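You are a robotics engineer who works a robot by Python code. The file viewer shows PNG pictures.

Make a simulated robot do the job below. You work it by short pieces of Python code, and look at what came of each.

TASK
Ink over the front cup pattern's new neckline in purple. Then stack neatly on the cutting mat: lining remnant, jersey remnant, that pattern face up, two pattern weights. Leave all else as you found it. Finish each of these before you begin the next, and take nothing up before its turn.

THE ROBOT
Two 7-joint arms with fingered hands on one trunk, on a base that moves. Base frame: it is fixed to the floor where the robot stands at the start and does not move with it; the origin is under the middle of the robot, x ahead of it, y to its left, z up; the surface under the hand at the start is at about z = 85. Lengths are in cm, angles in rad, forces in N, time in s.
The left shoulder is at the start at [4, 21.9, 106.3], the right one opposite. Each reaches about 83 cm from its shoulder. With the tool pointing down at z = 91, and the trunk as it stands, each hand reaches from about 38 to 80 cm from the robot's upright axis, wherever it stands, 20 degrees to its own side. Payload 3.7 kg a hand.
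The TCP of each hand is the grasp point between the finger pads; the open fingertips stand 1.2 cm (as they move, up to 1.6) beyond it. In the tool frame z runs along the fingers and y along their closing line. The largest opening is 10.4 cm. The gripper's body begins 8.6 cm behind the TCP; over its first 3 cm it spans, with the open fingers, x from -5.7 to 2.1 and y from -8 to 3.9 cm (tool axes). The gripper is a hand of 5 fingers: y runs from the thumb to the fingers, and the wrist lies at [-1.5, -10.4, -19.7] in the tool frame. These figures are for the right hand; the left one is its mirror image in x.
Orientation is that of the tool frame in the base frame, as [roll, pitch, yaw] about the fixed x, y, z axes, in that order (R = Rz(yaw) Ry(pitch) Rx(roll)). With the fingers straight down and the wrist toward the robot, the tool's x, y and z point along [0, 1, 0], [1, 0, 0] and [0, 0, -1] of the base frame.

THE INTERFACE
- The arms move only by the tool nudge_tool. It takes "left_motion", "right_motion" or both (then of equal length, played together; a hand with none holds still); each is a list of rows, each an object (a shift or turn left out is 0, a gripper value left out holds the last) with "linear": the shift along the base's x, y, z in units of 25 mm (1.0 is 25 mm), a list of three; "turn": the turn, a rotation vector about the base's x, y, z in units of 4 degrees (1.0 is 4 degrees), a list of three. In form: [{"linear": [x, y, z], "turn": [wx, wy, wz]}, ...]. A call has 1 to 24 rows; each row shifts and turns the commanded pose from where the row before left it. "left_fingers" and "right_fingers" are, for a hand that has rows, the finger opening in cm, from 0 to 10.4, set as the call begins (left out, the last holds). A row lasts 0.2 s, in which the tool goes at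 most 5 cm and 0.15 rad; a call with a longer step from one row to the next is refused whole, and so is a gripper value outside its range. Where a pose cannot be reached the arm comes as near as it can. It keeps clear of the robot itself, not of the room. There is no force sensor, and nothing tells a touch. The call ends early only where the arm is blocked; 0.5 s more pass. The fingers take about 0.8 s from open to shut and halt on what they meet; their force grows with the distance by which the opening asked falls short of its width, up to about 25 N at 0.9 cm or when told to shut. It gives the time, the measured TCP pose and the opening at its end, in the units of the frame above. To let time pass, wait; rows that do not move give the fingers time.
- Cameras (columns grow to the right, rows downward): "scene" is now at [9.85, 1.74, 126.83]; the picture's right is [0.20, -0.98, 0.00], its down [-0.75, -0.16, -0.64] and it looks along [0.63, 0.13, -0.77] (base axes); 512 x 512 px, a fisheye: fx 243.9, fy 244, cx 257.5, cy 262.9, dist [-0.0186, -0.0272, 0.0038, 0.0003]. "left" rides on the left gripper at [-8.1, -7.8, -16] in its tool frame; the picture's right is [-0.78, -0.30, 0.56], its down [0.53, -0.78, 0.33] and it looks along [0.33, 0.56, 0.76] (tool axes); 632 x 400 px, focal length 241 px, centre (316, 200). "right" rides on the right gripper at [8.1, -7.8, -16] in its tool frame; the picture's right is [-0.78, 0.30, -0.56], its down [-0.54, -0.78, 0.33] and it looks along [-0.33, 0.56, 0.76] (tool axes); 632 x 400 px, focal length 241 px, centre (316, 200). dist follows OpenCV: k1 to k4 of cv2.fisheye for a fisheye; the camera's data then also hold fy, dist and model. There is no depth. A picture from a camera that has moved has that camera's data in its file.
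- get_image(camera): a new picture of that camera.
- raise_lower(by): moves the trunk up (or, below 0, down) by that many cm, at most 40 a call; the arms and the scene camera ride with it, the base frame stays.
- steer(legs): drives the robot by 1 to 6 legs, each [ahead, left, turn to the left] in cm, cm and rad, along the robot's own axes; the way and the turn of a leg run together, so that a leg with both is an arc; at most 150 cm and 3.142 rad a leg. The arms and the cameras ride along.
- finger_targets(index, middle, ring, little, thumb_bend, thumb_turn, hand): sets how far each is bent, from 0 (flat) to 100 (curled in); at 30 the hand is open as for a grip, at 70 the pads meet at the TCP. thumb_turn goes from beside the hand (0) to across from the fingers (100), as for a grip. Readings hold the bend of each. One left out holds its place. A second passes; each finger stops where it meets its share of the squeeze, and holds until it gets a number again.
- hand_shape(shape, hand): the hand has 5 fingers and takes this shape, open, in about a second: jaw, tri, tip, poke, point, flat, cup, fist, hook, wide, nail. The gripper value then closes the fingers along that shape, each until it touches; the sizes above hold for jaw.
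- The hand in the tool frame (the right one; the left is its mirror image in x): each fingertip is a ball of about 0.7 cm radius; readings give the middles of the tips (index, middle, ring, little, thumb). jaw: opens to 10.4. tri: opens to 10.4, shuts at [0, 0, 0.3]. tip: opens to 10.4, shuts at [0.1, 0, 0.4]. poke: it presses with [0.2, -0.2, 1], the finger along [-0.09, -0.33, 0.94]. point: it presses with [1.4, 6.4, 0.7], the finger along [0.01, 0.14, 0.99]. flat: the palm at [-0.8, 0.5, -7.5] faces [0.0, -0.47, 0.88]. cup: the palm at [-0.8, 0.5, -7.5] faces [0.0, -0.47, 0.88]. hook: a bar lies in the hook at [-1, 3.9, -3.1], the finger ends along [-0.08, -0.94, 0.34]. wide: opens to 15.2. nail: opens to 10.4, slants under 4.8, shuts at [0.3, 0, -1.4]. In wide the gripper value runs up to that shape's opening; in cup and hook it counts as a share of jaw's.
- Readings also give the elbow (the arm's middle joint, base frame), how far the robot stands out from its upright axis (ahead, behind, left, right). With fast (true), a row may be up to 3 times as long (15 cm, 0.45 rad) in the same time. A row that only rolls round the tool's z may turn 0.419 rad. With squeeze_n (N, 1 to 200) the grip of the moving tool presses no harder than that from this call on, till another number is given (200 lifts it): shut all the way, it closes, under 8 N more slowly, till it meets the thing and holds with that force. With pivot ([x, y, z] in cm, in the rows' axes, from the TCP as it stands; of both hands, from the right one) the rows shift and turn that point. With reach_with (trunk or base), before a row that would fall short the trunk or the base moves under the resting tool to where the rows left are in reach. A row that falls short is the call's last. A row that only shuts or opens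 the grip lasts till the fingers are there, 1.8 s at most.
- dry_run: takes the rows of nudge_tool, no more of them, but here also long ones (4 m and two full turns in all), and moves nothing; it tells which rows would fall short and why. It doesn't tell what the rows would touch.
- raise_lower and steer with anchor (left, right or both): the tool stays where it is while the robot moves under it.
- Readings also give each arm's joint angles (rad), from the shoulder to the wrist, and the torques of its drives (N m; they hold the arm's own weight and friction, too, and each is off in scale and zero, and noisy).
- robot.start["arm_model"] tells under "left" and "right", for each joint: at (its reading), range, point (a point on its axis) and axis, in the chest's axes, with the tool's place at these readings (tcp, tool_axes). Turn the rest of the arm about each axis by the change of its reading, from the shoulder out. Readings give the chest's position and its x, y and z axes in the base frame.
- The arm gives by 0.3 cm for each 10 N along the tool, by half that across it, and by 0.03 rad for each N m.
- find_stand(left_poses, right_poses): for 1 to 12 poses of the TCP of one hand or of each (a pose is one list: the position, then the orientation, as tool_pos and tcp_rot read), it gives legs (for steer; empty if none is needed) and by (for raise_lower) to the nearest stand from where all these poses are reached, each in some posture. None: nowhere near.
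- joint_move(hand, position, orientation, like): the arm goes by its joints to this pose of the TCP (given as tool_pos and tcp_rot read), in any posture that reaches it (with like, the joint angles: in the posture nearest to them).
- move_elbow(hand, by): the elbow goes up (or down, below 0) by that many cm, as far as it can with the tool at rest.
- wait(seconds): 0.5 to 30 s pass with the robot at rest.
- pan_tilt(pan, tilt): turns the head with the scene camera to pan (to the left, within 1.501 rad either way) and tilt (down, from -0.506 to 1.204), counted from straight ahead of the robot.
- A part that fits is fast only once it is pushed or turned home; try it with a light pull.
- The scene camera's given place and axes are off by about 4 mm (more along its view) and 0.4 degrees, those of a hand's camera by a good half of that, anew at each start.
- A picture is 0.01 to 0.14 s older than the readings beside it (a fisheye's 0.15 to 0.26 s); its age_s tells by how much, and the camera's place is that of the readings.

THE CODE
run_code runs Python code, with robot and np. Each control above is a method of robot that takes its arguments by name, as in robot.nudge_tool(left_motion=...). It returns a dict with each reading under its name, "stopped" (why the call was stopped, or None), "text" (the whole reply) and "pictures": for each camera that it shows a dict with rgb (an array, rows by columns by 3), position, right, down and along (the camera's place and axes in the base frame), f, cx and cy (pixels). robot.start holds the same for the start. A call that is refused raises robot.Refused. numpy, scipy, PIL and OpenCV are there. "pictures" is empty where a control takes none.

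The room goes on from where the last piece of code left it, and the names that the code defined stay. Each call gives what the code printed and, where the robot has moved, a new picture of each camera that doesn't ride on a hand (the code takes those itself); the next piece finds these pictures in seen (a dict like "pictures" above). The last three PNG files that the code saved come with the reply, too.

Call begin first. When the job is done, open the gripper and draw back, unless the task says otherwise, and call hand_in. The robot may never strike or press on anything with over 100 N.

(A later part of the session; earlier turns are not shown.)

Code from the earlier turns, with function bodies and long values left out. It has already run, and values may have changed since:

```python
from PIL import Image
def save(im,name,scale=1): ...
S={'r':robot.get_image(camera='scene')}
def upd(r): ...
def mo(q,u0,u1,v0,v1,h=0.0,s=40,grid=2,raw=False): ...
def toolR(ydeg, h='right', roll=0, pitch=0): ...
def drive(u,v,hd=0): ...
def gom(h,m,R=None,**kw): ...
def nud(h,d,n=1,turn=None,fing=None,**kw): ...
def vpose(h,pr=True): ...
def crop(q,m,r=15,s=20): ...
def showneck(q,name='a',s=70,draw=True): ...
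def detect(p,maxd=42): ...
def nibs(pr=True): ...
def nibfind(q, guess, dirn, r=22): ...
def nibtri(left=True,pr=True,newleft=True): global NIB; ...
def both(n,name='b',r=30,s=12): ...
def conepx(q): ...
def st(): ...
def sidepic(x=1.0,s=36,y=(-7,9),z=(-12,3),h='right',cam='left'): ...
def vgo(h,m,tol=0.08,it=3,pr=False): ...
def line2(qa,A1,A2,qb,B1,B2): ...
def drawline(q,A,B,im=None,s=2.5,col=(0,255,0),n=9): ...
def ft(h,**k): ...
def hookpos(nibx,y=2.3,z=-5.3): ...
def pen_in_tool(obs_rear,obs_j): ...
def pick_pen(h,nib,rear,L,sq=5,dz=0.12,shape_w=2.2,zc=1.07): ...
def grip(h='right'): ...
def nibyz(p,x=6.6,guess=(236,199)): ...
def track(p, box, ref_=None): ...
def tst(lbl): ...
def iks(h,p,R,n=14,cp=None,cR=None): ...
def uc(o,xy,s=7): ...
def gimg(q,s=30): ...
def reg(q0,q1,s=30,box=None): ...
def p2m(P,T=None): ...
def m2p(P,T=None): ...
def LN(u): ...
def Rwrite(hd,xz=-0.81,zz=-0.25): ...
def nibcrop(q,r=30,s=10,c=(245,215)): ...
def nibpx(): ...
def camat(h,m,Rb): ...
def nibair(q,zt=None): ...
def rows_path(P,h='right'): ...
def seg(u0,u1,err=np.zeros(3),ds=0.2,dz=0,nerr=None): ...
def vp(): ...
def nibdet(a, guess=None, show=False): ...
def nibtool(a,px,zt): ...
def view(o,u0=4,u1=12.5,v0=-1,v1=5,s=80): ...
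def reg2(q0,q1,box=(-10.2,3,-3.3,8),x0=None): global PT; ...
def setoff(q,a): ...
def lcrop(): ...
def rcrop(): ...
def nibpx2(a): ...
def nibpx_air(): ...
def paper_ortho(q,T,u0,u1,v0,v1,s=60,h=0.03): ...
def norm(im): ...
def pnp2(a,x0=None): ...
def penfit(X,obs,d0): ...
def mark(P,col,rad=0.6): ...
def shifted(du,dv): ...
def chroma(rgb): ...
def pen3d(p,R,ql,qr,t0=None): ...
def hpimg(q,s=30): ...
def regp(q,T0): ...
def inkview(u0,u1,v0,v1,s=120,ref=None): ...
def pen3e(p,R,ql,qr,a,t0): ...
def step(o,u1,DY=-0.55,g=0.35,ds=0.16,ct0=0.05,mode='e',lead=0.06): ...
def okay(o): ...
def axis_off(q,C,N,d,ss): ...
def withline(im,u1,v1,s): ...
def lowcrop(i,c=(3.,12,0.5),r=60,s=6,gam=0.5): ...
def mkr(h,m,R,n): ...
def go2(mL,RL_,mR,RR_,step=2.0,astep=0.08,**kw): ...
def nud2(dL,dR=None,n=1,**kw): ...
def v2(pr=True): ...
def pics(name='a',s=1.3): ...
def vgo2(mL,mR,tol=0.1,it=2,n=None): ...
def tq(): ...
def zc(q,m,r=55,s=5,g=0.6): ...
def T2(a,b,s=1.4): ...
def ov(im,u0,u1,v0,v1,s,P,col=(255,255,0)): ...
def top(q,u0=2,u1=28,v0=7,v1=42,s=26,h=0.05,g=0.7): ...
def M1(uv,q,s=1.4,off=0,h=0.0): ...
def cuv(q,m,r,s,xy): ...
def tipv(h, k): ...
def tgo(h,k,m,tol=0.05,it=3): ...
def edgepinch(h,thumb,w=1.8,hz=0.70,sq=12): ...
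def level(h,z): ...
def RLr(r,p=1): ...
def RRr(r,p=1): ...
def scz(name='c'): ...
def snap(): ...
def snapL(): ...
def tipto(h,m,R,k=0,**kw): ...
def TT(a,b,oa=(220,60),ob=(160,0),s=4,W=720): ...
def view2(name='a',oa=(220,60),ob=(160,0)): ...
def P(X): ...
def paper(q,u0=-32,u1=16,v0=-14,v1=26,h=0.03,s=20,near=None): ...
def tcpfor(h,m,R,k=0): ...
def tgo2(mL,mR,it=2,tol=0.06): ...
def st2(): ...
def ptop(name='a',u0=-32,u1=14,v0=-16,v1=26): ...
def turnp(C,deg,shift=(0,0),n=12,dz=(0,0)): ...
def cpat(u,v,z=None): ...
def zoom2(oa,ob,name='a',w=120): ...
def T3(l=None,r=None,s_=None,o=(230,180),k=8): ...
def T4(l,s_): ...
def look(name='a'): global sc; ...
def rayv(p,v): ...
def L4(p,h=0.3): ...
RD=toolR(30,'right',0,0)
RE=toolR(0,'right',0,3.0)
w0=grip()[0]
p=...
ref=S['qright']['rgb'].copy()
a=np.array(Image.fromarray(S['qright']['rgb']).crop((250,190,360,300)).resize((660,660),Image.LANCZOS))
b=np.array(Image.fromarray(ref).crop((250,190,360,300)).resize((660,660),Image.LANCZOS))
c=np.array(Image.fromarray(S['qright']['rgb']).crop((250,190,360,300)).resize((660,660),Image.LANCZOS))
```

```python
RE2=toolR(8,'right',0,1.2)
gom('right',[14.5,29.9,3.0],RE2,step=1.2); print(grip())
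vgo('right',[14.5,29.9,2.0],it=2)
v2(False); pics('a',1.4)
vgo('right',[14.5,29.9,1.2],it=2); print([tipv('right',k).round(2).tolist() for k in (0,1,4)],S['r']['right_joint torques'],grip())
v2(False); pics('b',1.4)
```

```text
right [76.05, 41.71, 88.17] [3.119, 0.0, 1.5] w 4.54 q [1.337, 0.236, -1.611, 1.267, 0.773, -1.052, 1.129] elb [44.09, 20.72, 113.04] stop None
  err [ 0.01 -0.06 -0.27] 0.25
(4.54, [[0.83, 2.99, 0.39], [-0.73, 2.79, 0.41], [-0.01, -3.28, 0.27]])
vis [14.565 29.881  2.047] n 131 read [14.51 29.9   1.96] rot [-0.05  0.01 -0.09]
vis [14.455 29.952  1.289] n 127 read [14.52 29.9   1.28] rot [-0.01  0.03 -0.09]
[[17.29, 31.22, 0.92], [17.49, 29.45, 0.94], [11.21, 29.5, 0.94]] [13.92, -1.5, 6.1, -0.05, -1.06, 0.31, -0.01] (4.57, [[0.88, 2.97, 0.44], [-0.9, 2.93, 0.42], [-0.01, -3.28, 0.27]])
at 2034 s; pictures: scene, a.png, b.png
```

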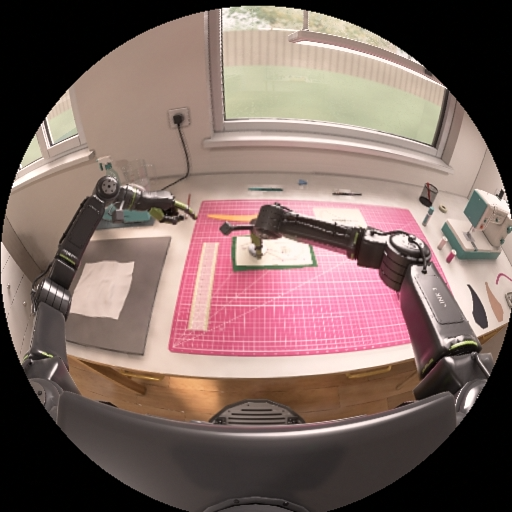

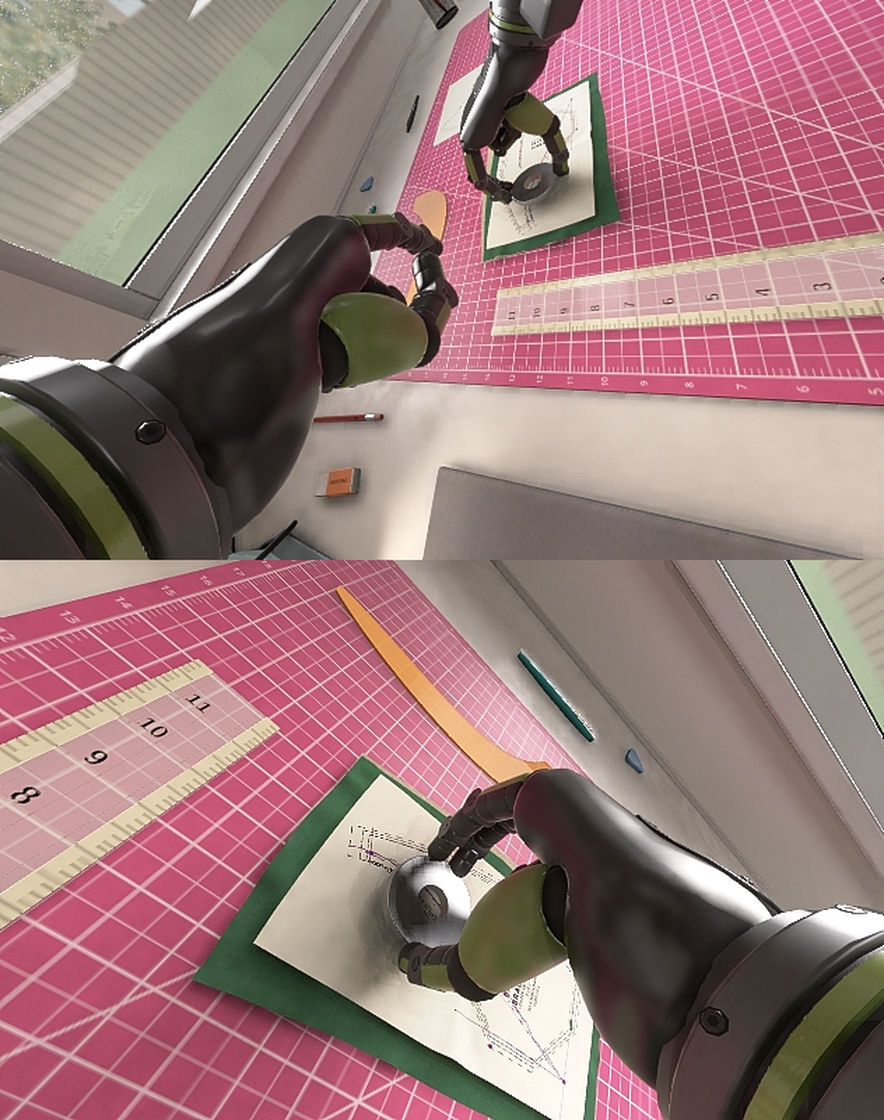

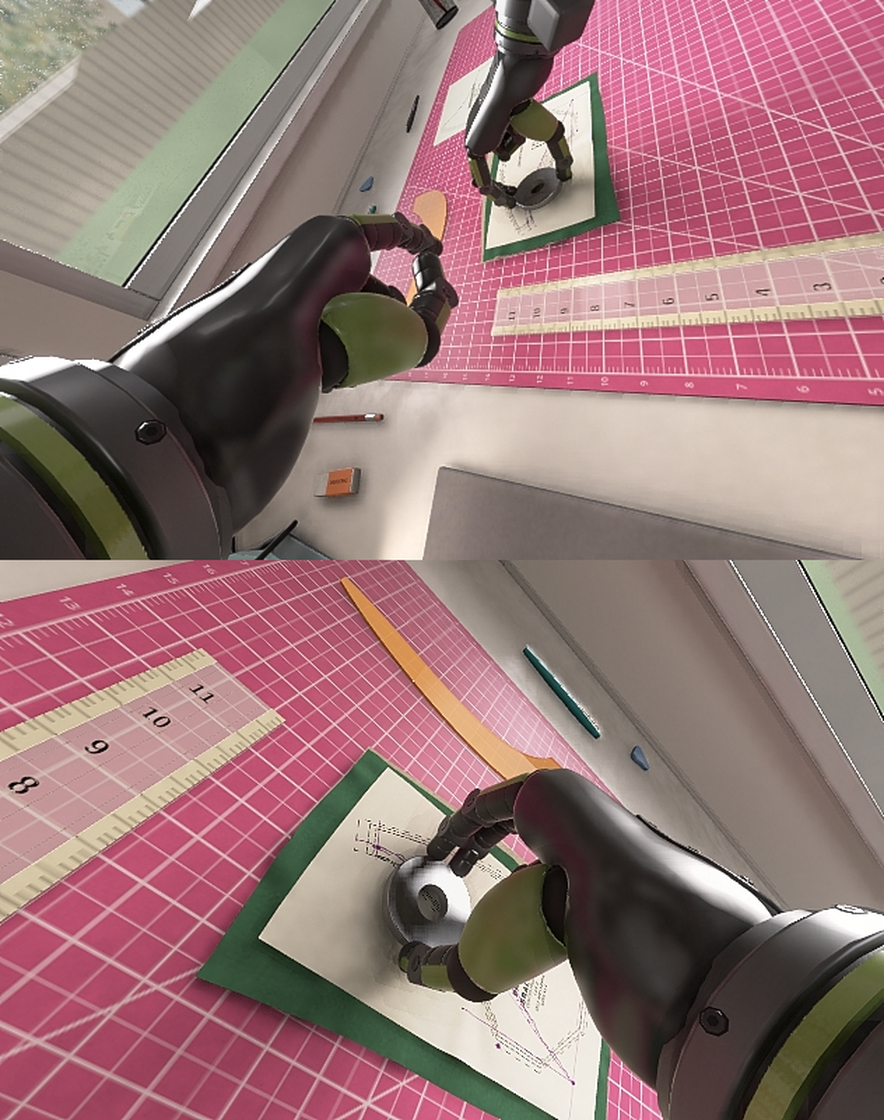

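```python
nud('right',[0,0,-0.2],n=2); p,_=vpose('right'); print([tipv('right',k).round(2).tolist() for k in (0,1,4)],S['r']['right_joint torques'],grip())
nud('right',[0,0,0],n=5,fing=5.4,squeeze_n=6); print(grip())
nud('right',[0,0,0.15],n=4,fing=6.2); print(grip())
nud('right',[0,0,1.5],n=5); nud('right',[0,0,6],n=4)
gom('right',[14,14,12],toolR(25,'right',0,5))
v2(False); pics('b',1.4)
save(np.hstack([top(S['qright'],h=0.3,g=1),top(S['qleft'],h=0.3,g=1)]),'a',1)
```

```text
vis [14.43  29.89   1.203] n 126 read [14.55 29.82  1.12] rot [-0.03  0.03 -0.13]
[[17.27, 31.16, 0.83], [17.46, 29.39, 0.85], [11.19, 29.45, 0.86]] [12.35, -1.6, 5.04, -0.19, -0.5, 0.11, -0.19] (4.55, [[0.88, 2.97, 0.44], [-0.9, 2.93, 0.42], [-0.01, -3.28, 0.27]])
(5.48, [[0.96, 3.38, 0.38], [-0.88, 3.49, 0.42], [0.01, -3.53, 0.22]])
(6.01, [[0.86, 3.5, 0.38], [-0.9, 3.64, 0.38], [0.05, -3.77, 0.3]])
right [72.49, 26.09, 97.35] [3.057, 0.002, 1.8] w 6.29 q [1.459, 0.749, -1.524, 1.543, 1.173, -0.866, 0.482] elb [35.42, 7.26, 117.54] stop None
  err [ 0.2  -0.22 -0.09] 0.2
at 2044 s; pictures: scene, b.png, a.png
```

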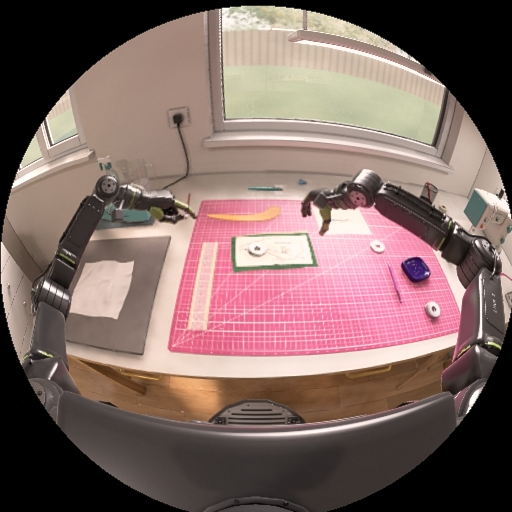

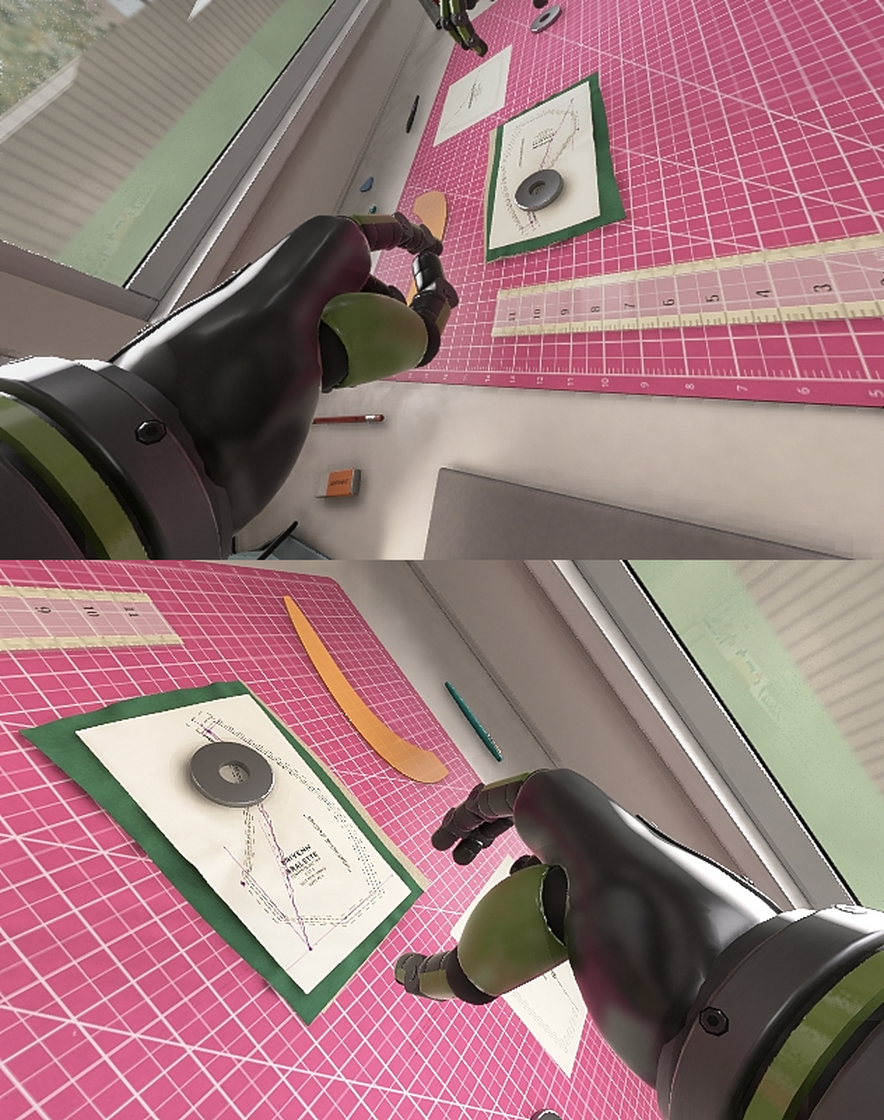

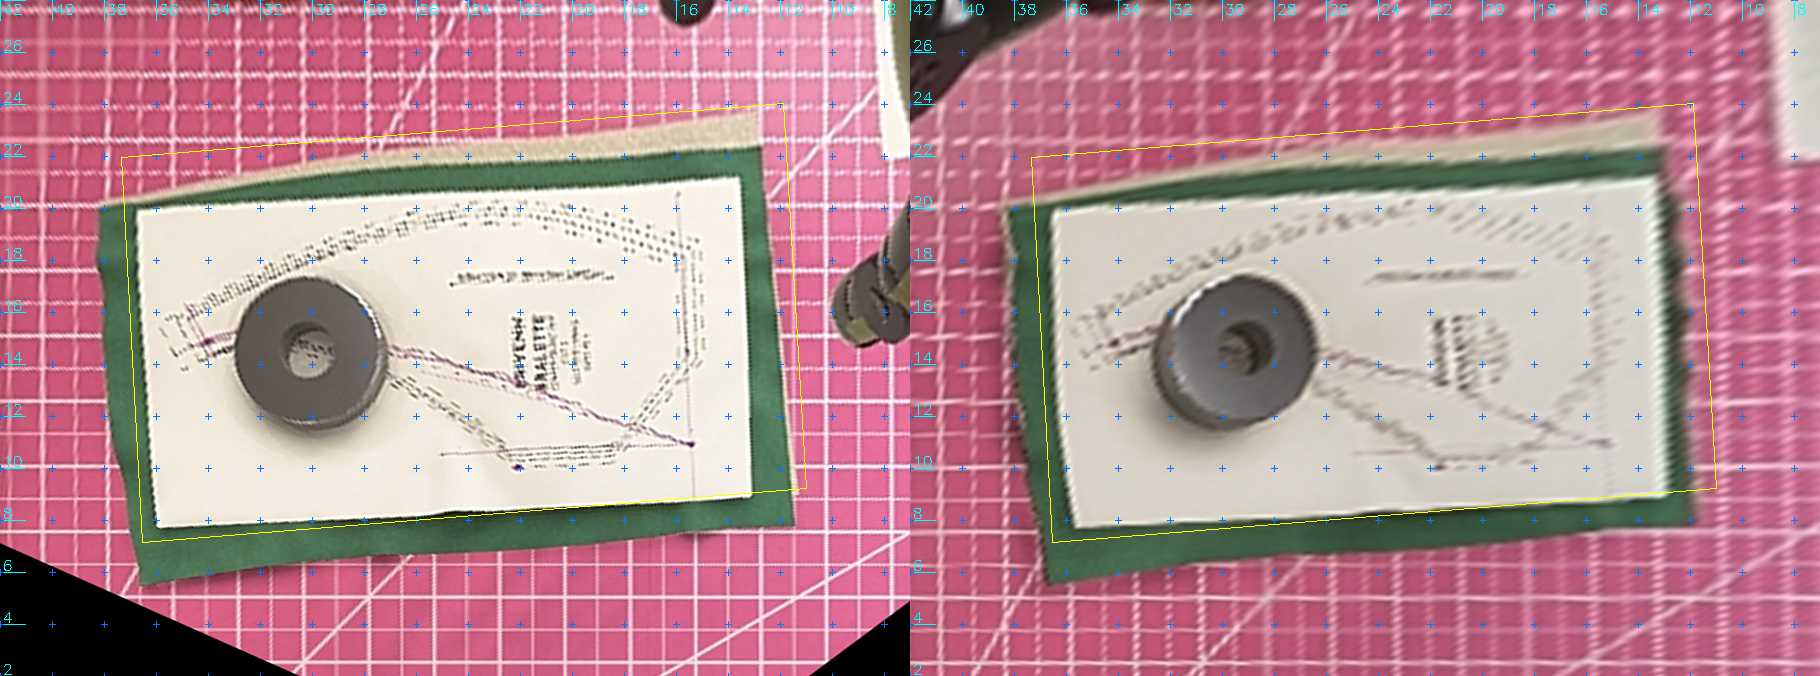

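```python
upd(robot.hand_shape(shape='point',hand='right'))
drive(-47,12,0)
tipto('right',[16.5,-11.8,8],RD); vpose('right')
v2(False); pics('b',1.4)
save(np.array(mo(S['qright'],4,26,-22,2,0.7,s=40,grid=1)),'a',1)
```

```text
stop None at [-47.7  12.5   0. ] 0.36483369385071407 [12.3, 37.39, 120.03]
vis [ 11.63  -15.924   8.053] n 422 read [ 11.66 -15.92   8.06] rot [-0.07 -0.02  0.02]
at 2049 s; pictures: scene, b.png, a.png
```

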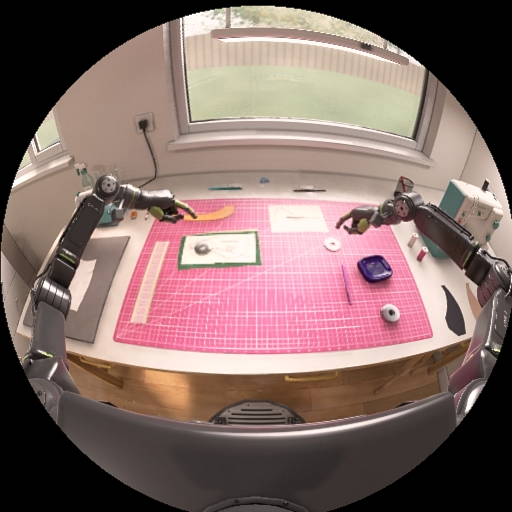

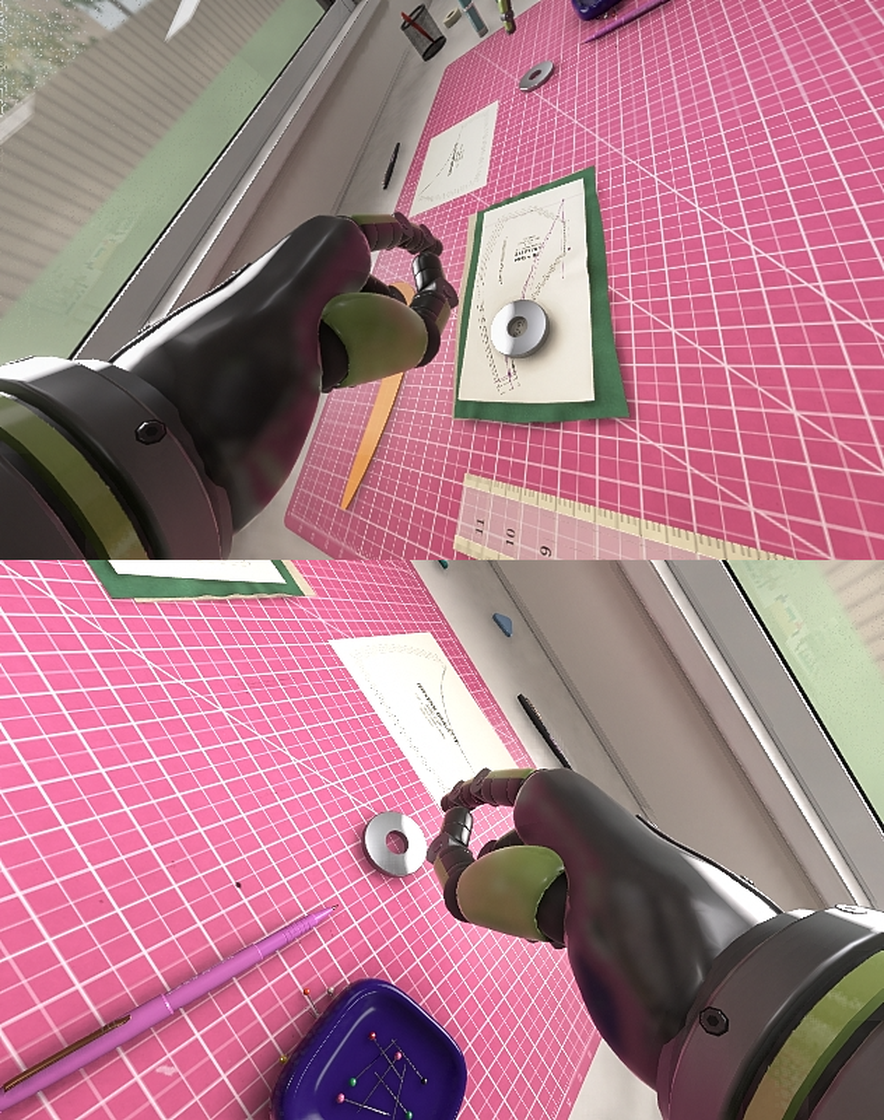

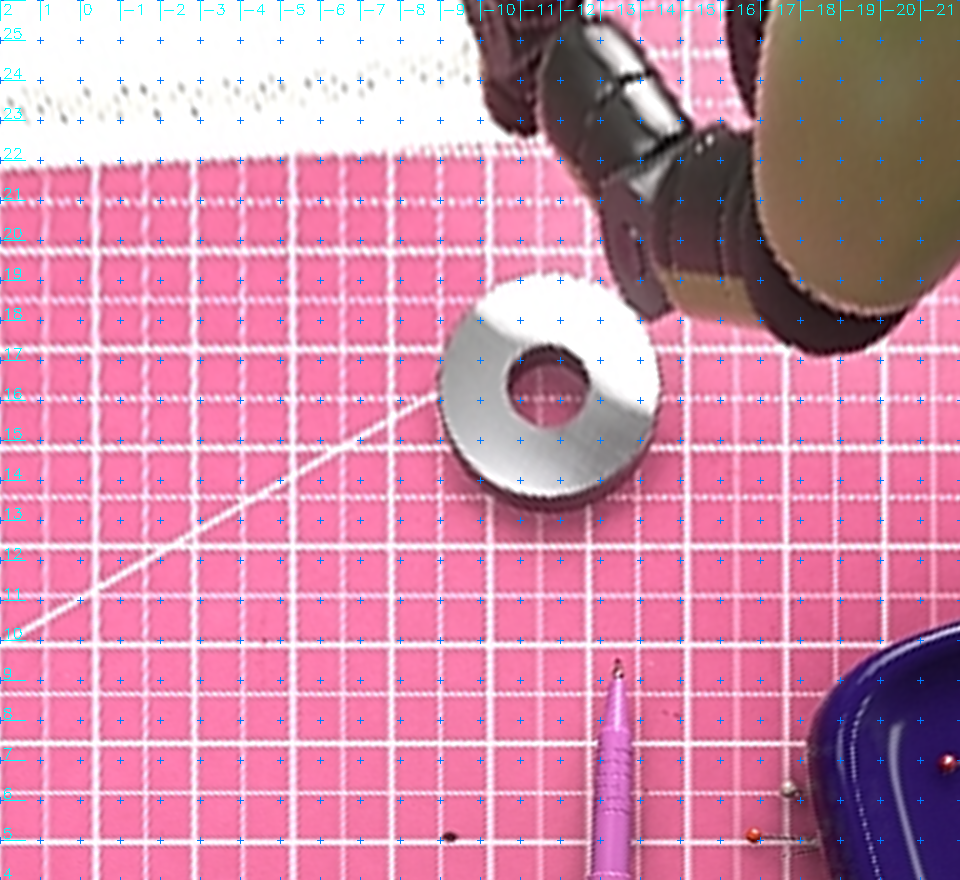

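```python
tipto('right',[16.38,-11.7,2.5],RD); tgo('right',0,[16.38,-11.7,1.7],it=2); tgo('right',0,[16.38,-11.7,0.74],it=3)
nud('right',[-1.5,5,0],n=6); vpose('right',False); t=tipv('right',0); print(t.round(2))
nud('right',[-3,5,0.74-t[2]],n=6); vpose('right',False); t=tipv('right',0); print(t.round(2))
v2(False); pics('a',1.4)
```

```text
right tip 0 [ 16.31 -11.69   1.71] others [[13.36, -13.03, 4.37]]
right tip 0 [ 16.35 -11.68   0.74] others [[13.4, -13.01, 3.4]]
[14.84 -6.56  0.74]
[11.98 -1.58  0.88]
at 2057 s; pictures: scene, a.png
```

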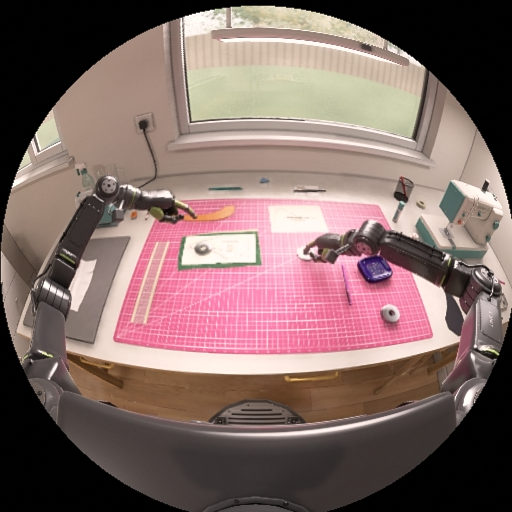

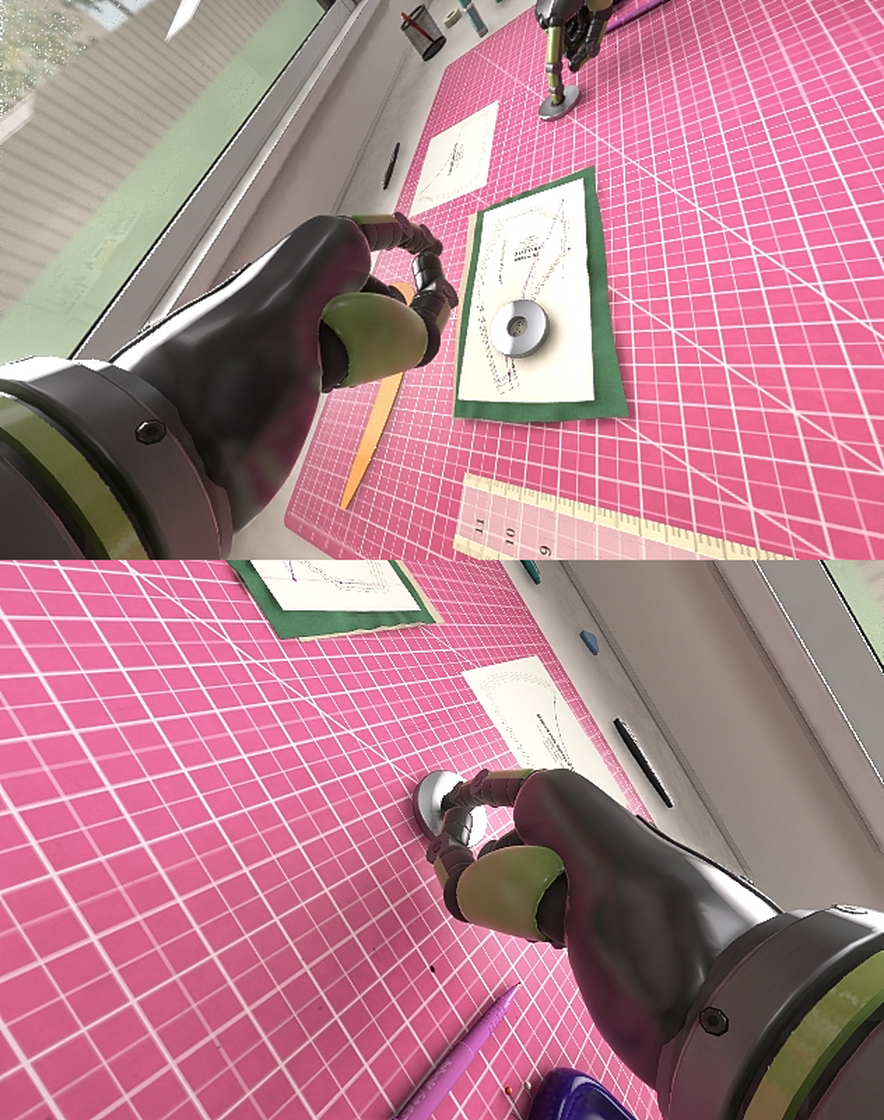

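```python
def slide(u,v,z=0.76):
    vpose('right',False); t=tipv('right',0); d=np.array([u,v,z])-t
    nud('right',d,n=max(2,int(np.linalg.norm(d)/0.9))); vpose('right',False); print(tipv('right',0).round(2))
slide(6,1.5); slide(0,4.5); slide(-3,9)
nud('right',[0.2,-0.25,0.2],n=2); nud('right',[0,0,5],n=3)
drive(-60,24,0)
v2(False); pics('b',1.4)
save(np.array(mo(S['qright'],-10,4,2,16,0.7,s=40,grid=1)),'a',1)
```

```text
[5.92 1.29 0.56]
[0.21 4.57 0.77]
[-3.14  9.03  0.63]
stop None at [-59.3  23.9   0. ] 0.7086083709292083 [2.45, 51.29, 119.92]
at 2066 s; pictures: scene, b.png, a.png
```

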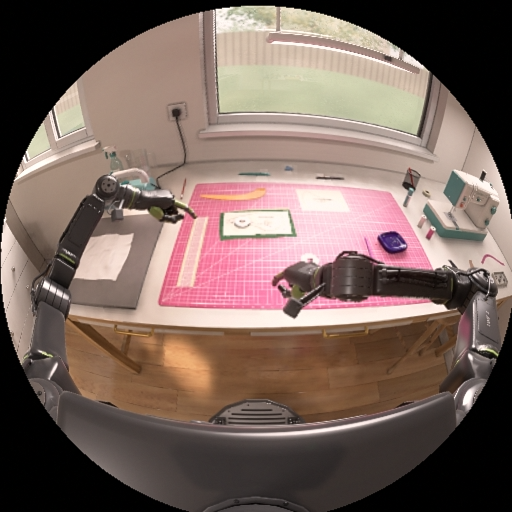

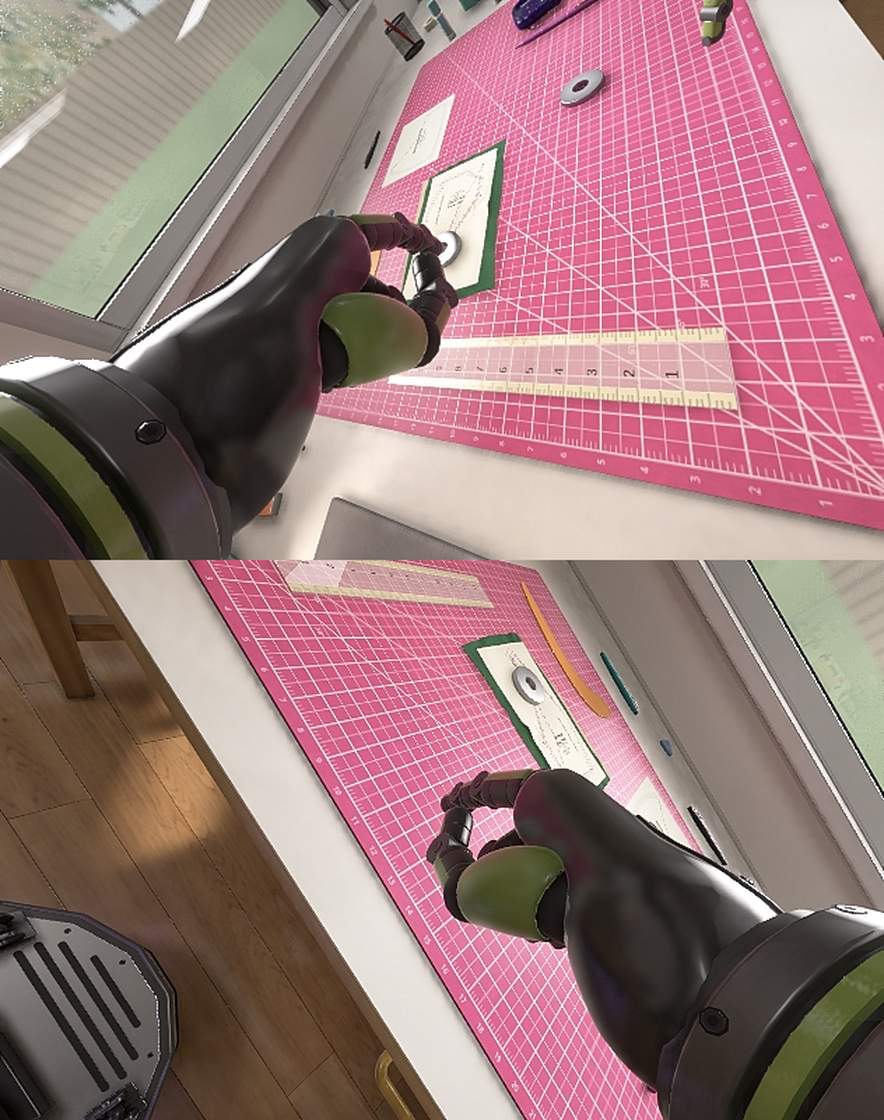

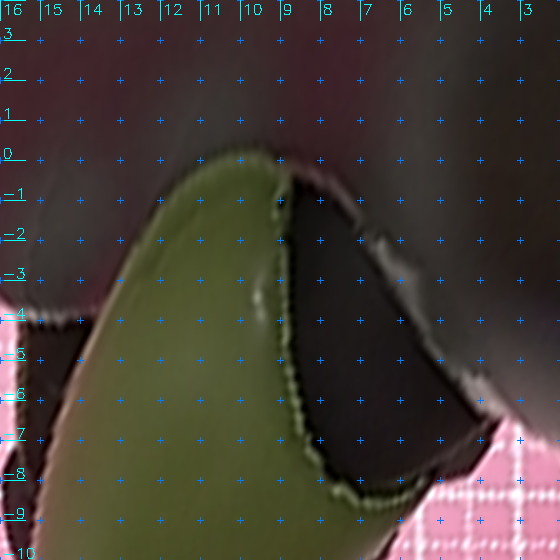

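```python
tipto('right',[-2.85,8.65,6],RD)
v2(False)
save(np.hstack([np.array(mo(S['q'+h],-9,3,2,16,0.72,s=50,grid=1)) for h in ('left','right')]),'a',1)
```

```text
at 2068 s; pictures: scene, a.png
```

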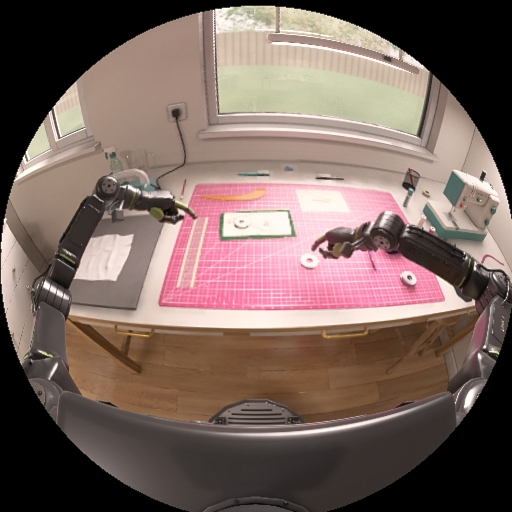

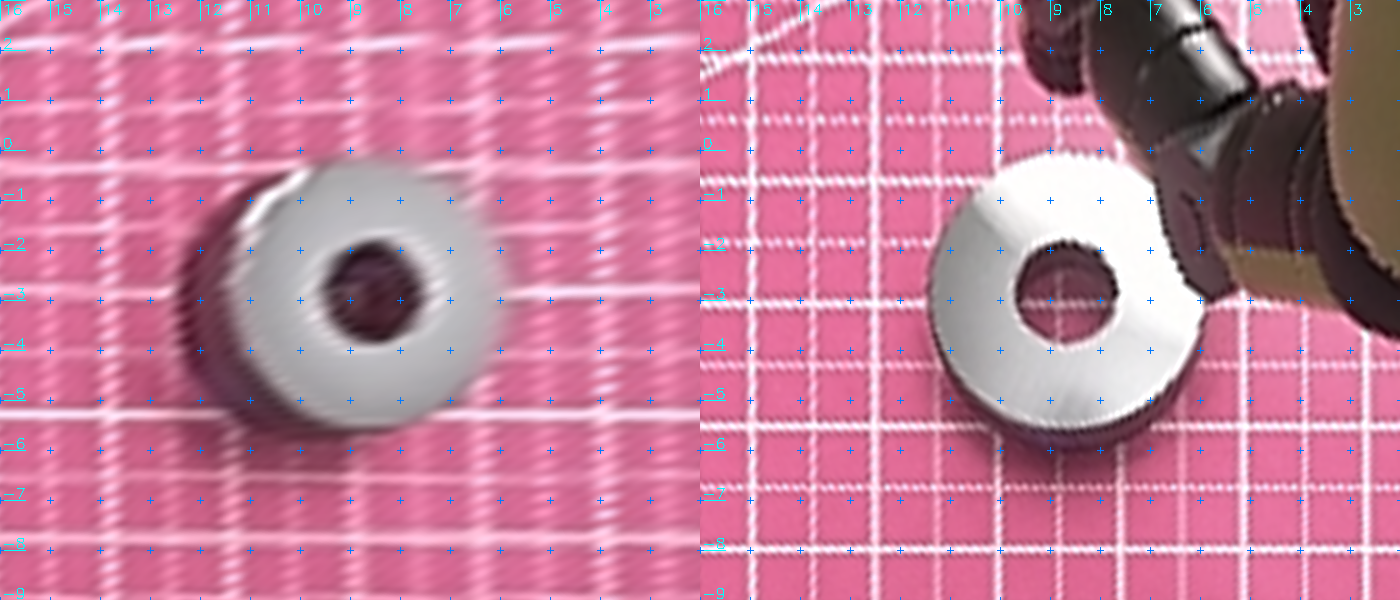

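```python
tipto('right',[-2.85,8.65,2.5],RD); tgo('right',0,[-2.85,8.65,1.7],it=2); tgo('right',0,[-2.85,8.65,0.76],it=3)
slide(-9,13); slide(-14,14); slide(-17.25,14)
nud('right',[0.3,0,0.2],n=2); nud('right',[0,0,7],n=4)
upd(robot.hand_shape(shape='tri',hand='right'))
gom('right',[-16.7,14,7],RE,fing=6.6)
tipto('left',[-5,36,12],toolR(-65,'left',0,18)); tipto('left',[-9,26,6],toolR(-70,'left',0,22))
v2()
save(np.hstack([np.array(mo(S['q'+h],-23,-11,7,21,0.72,s=50,grid=1)) for h in ('left','right')]),'a',1)
```

```text
right tip 0 [-2.85  8.63  1.79] others [[-5.79, 7.38, 4.52]]
right tip 0 [-2.76  8.75  0.88] others [[-5.69, 7.5, 3.61]]
[-9.34 13.17  0.61]
[-13.57  13.93   1.11]
[-17.59  13.87   0.52]
right [42.41, 32.44, 92.52] [3.092, 0.002, 1.36] w 6.58 q [1.159, 0.709, -1.442, 2.241, 0.543, -1.597, 1.475] elb [21.13, 5.66, 110.06] stop None
  err [ 0.16 -0.16  0.09] 0.32
left vis [-9.81 31.56  3.66] read [-9.76 31.84  3.59] n 166 w 9.62 q [0.679, 0.654, -0.792, 1.63, 1.559, -0.885, -0.782] elb h 15.6
right vis [-16.65  13.87   7.08] read [-16.59  13.89   7.13] n 217 w 6.58 q [1.159, 0.707, -1.443, 2.239, 0.541, -1.595, 1.473] elb h 24.6
at 2085 s; pictures: scene, a.png
```

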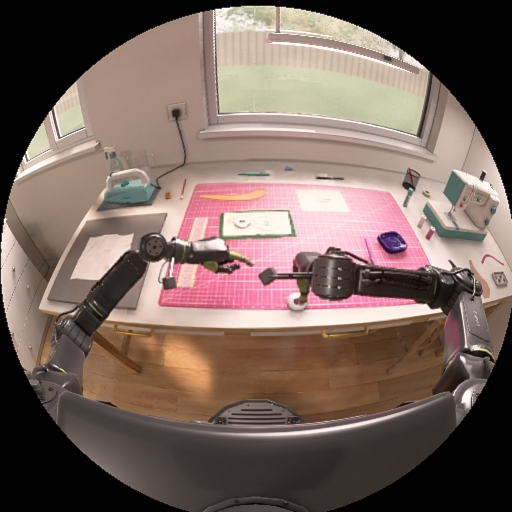

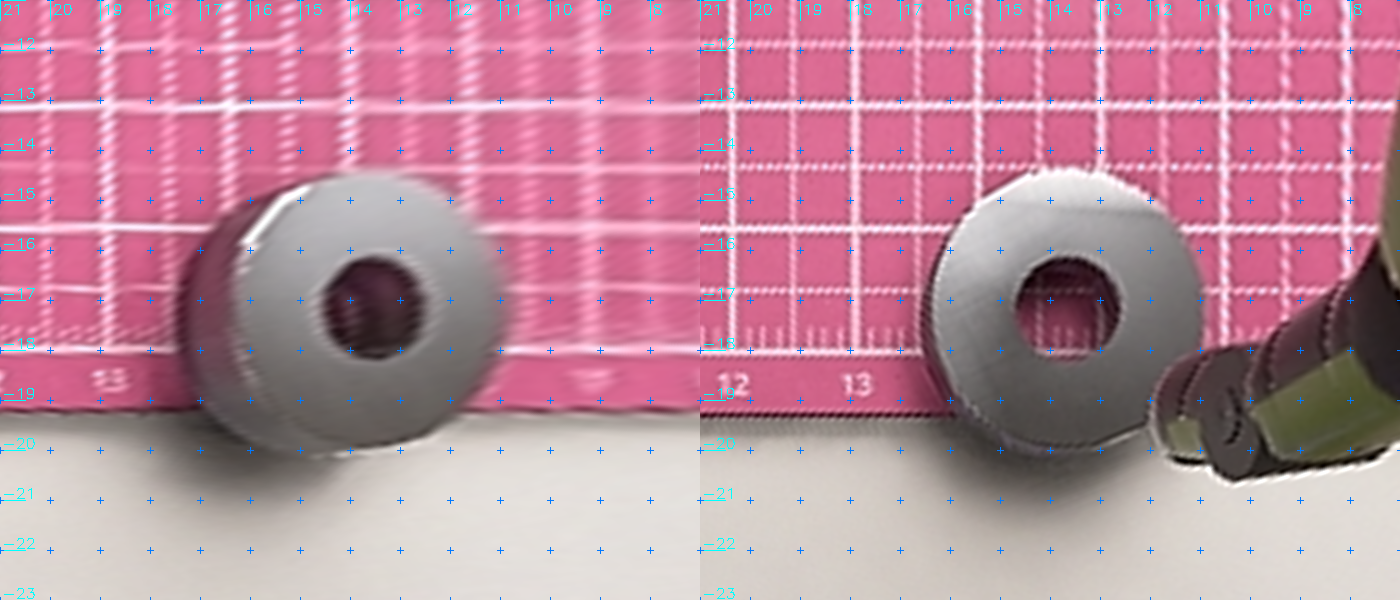

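```python
vgo('right',[-17.05,13.7,2.5],it=2)
vgo('right',[-17.05,13.7,0.98],it=3,tol=0.06); print([tipv('right',k).round(2).tolist() for k in (0,1,4)],S['r']['right_joint torques'])
for i in range(3):
    nud('right',[0,0,-0.12],n=2); p,_=vpose('right',False); print(p.round(2),[tipv('right',k).round(2).tolist() for k in (0,1,4)],S['r']['right_joint torques'])
    if S['r']['right_joint torques'][0]<8.0 and i>0: break
v2(False); zoom2((350,50),(240,180),w=130,name='a')
```

```text
vis [-17.086  13.671   2.579] n 177 read [-17.    13.63   2.58] rot [-0.09  0.1   0.09]
vis [-17.096  13.718   0.975] n 163 read [-16.96  13.62   0.98] rot [-0.1  0.1  0.1]
[[-13.14, 14.66, 0.74], [-13.12, 12.81, 0.83], [-21.23, 13.76, 0.47]] [8.86, 0.34, 5.13, 0.57, -1.25, -0.06, -0.09]
[-17.08  13.67   0.91] [[-13.12, 14.62, 0.67], [-13.11, 12.77, 0.76], [-21.21, 13.72, 0.4]] [7.99, 0.42, 4.3, 0.4, -0.62, -0.05, -0.18]
[-17.08  13.69   0.89] [[-13.13, 14.63, 0.65], [-13.11, 12.78, 0.73], [-21.22, 13.73, 0.4]] [7.1, 1.27, 4.12, -0.07, -0.87, -0.19, -0.25]
at 2090 s; pictures: scene, a.png
```

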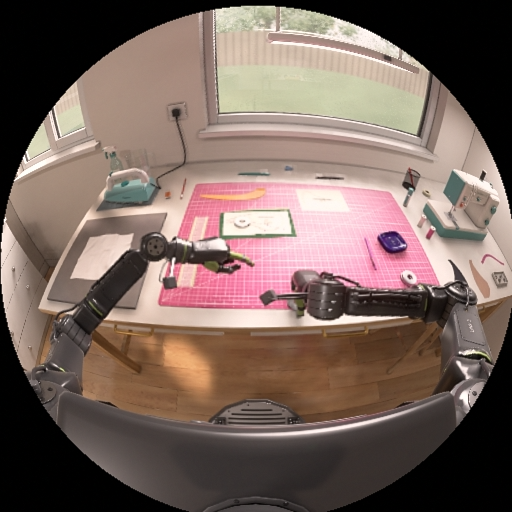

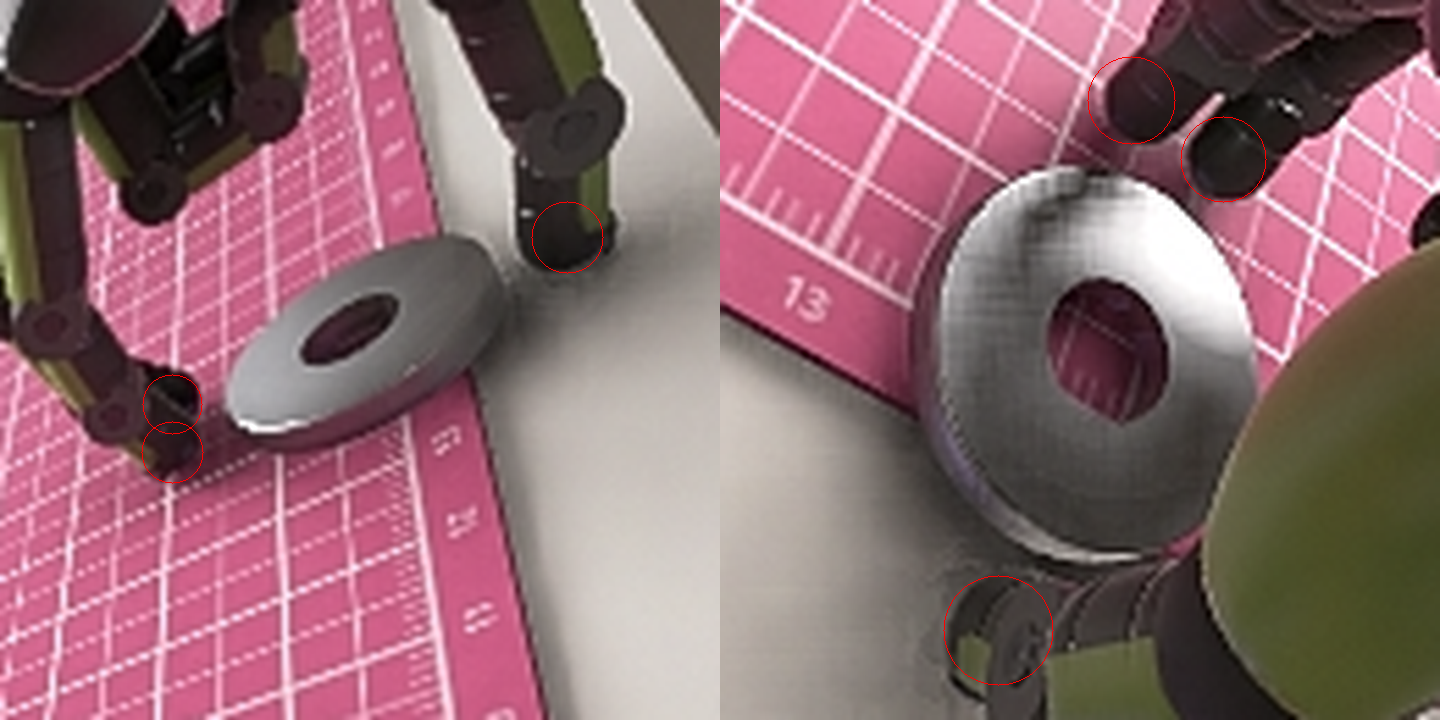

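```python
nud('right',[0,0,0],n=2,turn=[0,0.4,0])
nud('right',[0,0,0],n=5,fing=5.4,squeeze_n=8); print(grip())
nud('right',[0,0,0],n=6,fing=0.0,squeeze_n=8); print(grip())
w0=grip()[0]
for i in range(4):
    nud('right',[0,0,0.3],n=2); p,_=vpose('right',False); print(p.round(2),grip())
    if grip()[0]<w0-0.3: break
v2(False); zoom2((350,50),(240,180),w=130,name='b')
```

```text
(5.42, [[0.78, 3.52, 0.42], [-0.93, 3.25, 0.4], [0.05, -3.61, 0.34]])
(4.74, [[0.87, 2.98, 0.4], [-0.8, 3.06, 0.34], [0.01, -3.25, 0.33]])
[-17.09  13.65   0.93] (4.64, [[0.87, 2.98, 0.4], [-0.87, 3.08, 0.39], [0.01, -3.25, 0.33]])
[-17.17  13.67   1.26] (4.59, [[0.87, 2.98, 0.4], [-0.87, 3.08, 0.39], [0.01, -3.25, 0.33]])
[-17.18  13.68   1.56] (4.59, [[0.87, 2.98, 0.4], [-0.87, 3.08, 0.39], [0.01, -3.25, 0.33]])
[-17.09  13.69   1.98] (4.59, [[0.87, 2.98, 0.4], [-0.87, 3.08, 0.39], [0.01, -3.25, 0.33]])
at 2097 s; pictures: scene, b.png
```

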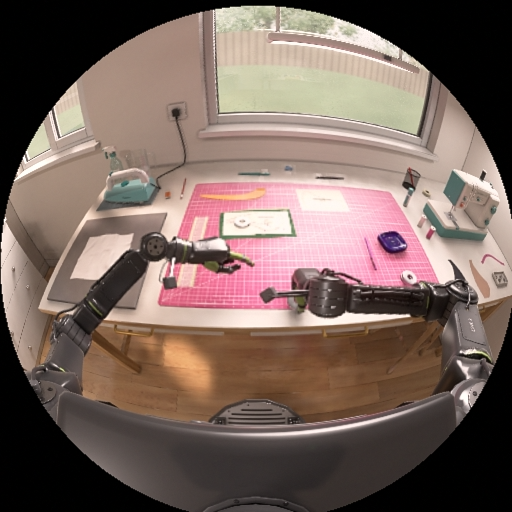

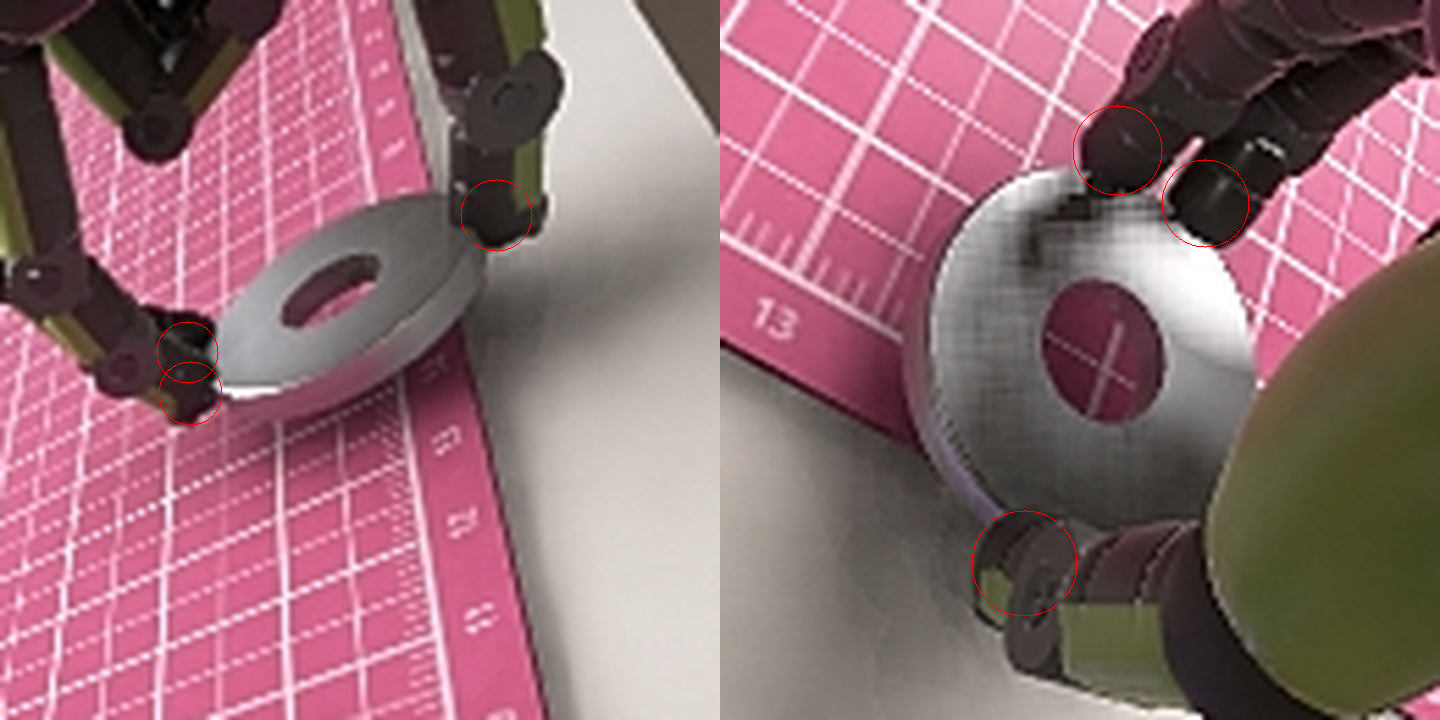

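```python
tipto('left',[-5,38,12],toolR(-65,'left',0,15)); tipto('left',[1,43,14],toolR(-62,'left',0,12))
nud('right',[3,0,1.0],n=5); print(grip())
drive(-47,26,0); print(grip())
gom('right',[14.8,19.8,3.1],toolR(5,'right',0,1.0),step=1.2); print(grip())
vgo('right',[14.8,19.8,2.0],it=2)
vgo('right',[14.8,19.8,1.33],it=2); print([tipv('right',k).round(2).tolist() for k in (0,1,4)],S['r']['right_joint torques'],grip())
v2(False); pics('b',1.4)
```

```text
(4.59, [[0.87, 2.98, 0.4], [-0.87, 3.08, 0.39], [0.01, -3.25, 0.33]])
stop None at [-47.6  26.3   0. ] -0.03623676274086097 [15.14, 50.59, 120.07]
(4.66, [[0.87, 2.98, 0.4], [-0.89, 2.97, 0.37], [0.01, -3.25, 0.33]])
right [74.21, 31.96, 88.3] [3.124, 0.001, 1.451] w 4.53 q [1.237, 0.368, -1.44, 1.339, 0.707, -1.107, 1.023] elb [40.1, 12.99, 110.76] stop None
  err [-0.06  0.14 -0.24] 0.07
(4.53, [[0.87, 2.98, 0.4], [-0.93, 3.16, 0.46], [0.01, -3.25, 0.33]])
vis [14.763 19.772  2.015] n 132 read [14.85 19.77  2.06] rot [-0.11  0.1  -0.04]
vis [14.846 19.747  1.308] n 123 read [14.9  19.75  1.31] rot [ 0.03 -0.    0.04]
[[17.75, 20.87, 0.96], [17.89, 19.19, 1.0], [11.61, 19.48, 0.92]] [13.59, 0.27, 5.41, 0.4, -1.02, 0.3, -0.07] (4.48, [[0.87, 2.98, 0.4], [-0.82, 2.98, 0.36], [0.01, -3.25, 0.33]])
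at 2110 s; pictures: scene, b.png
```

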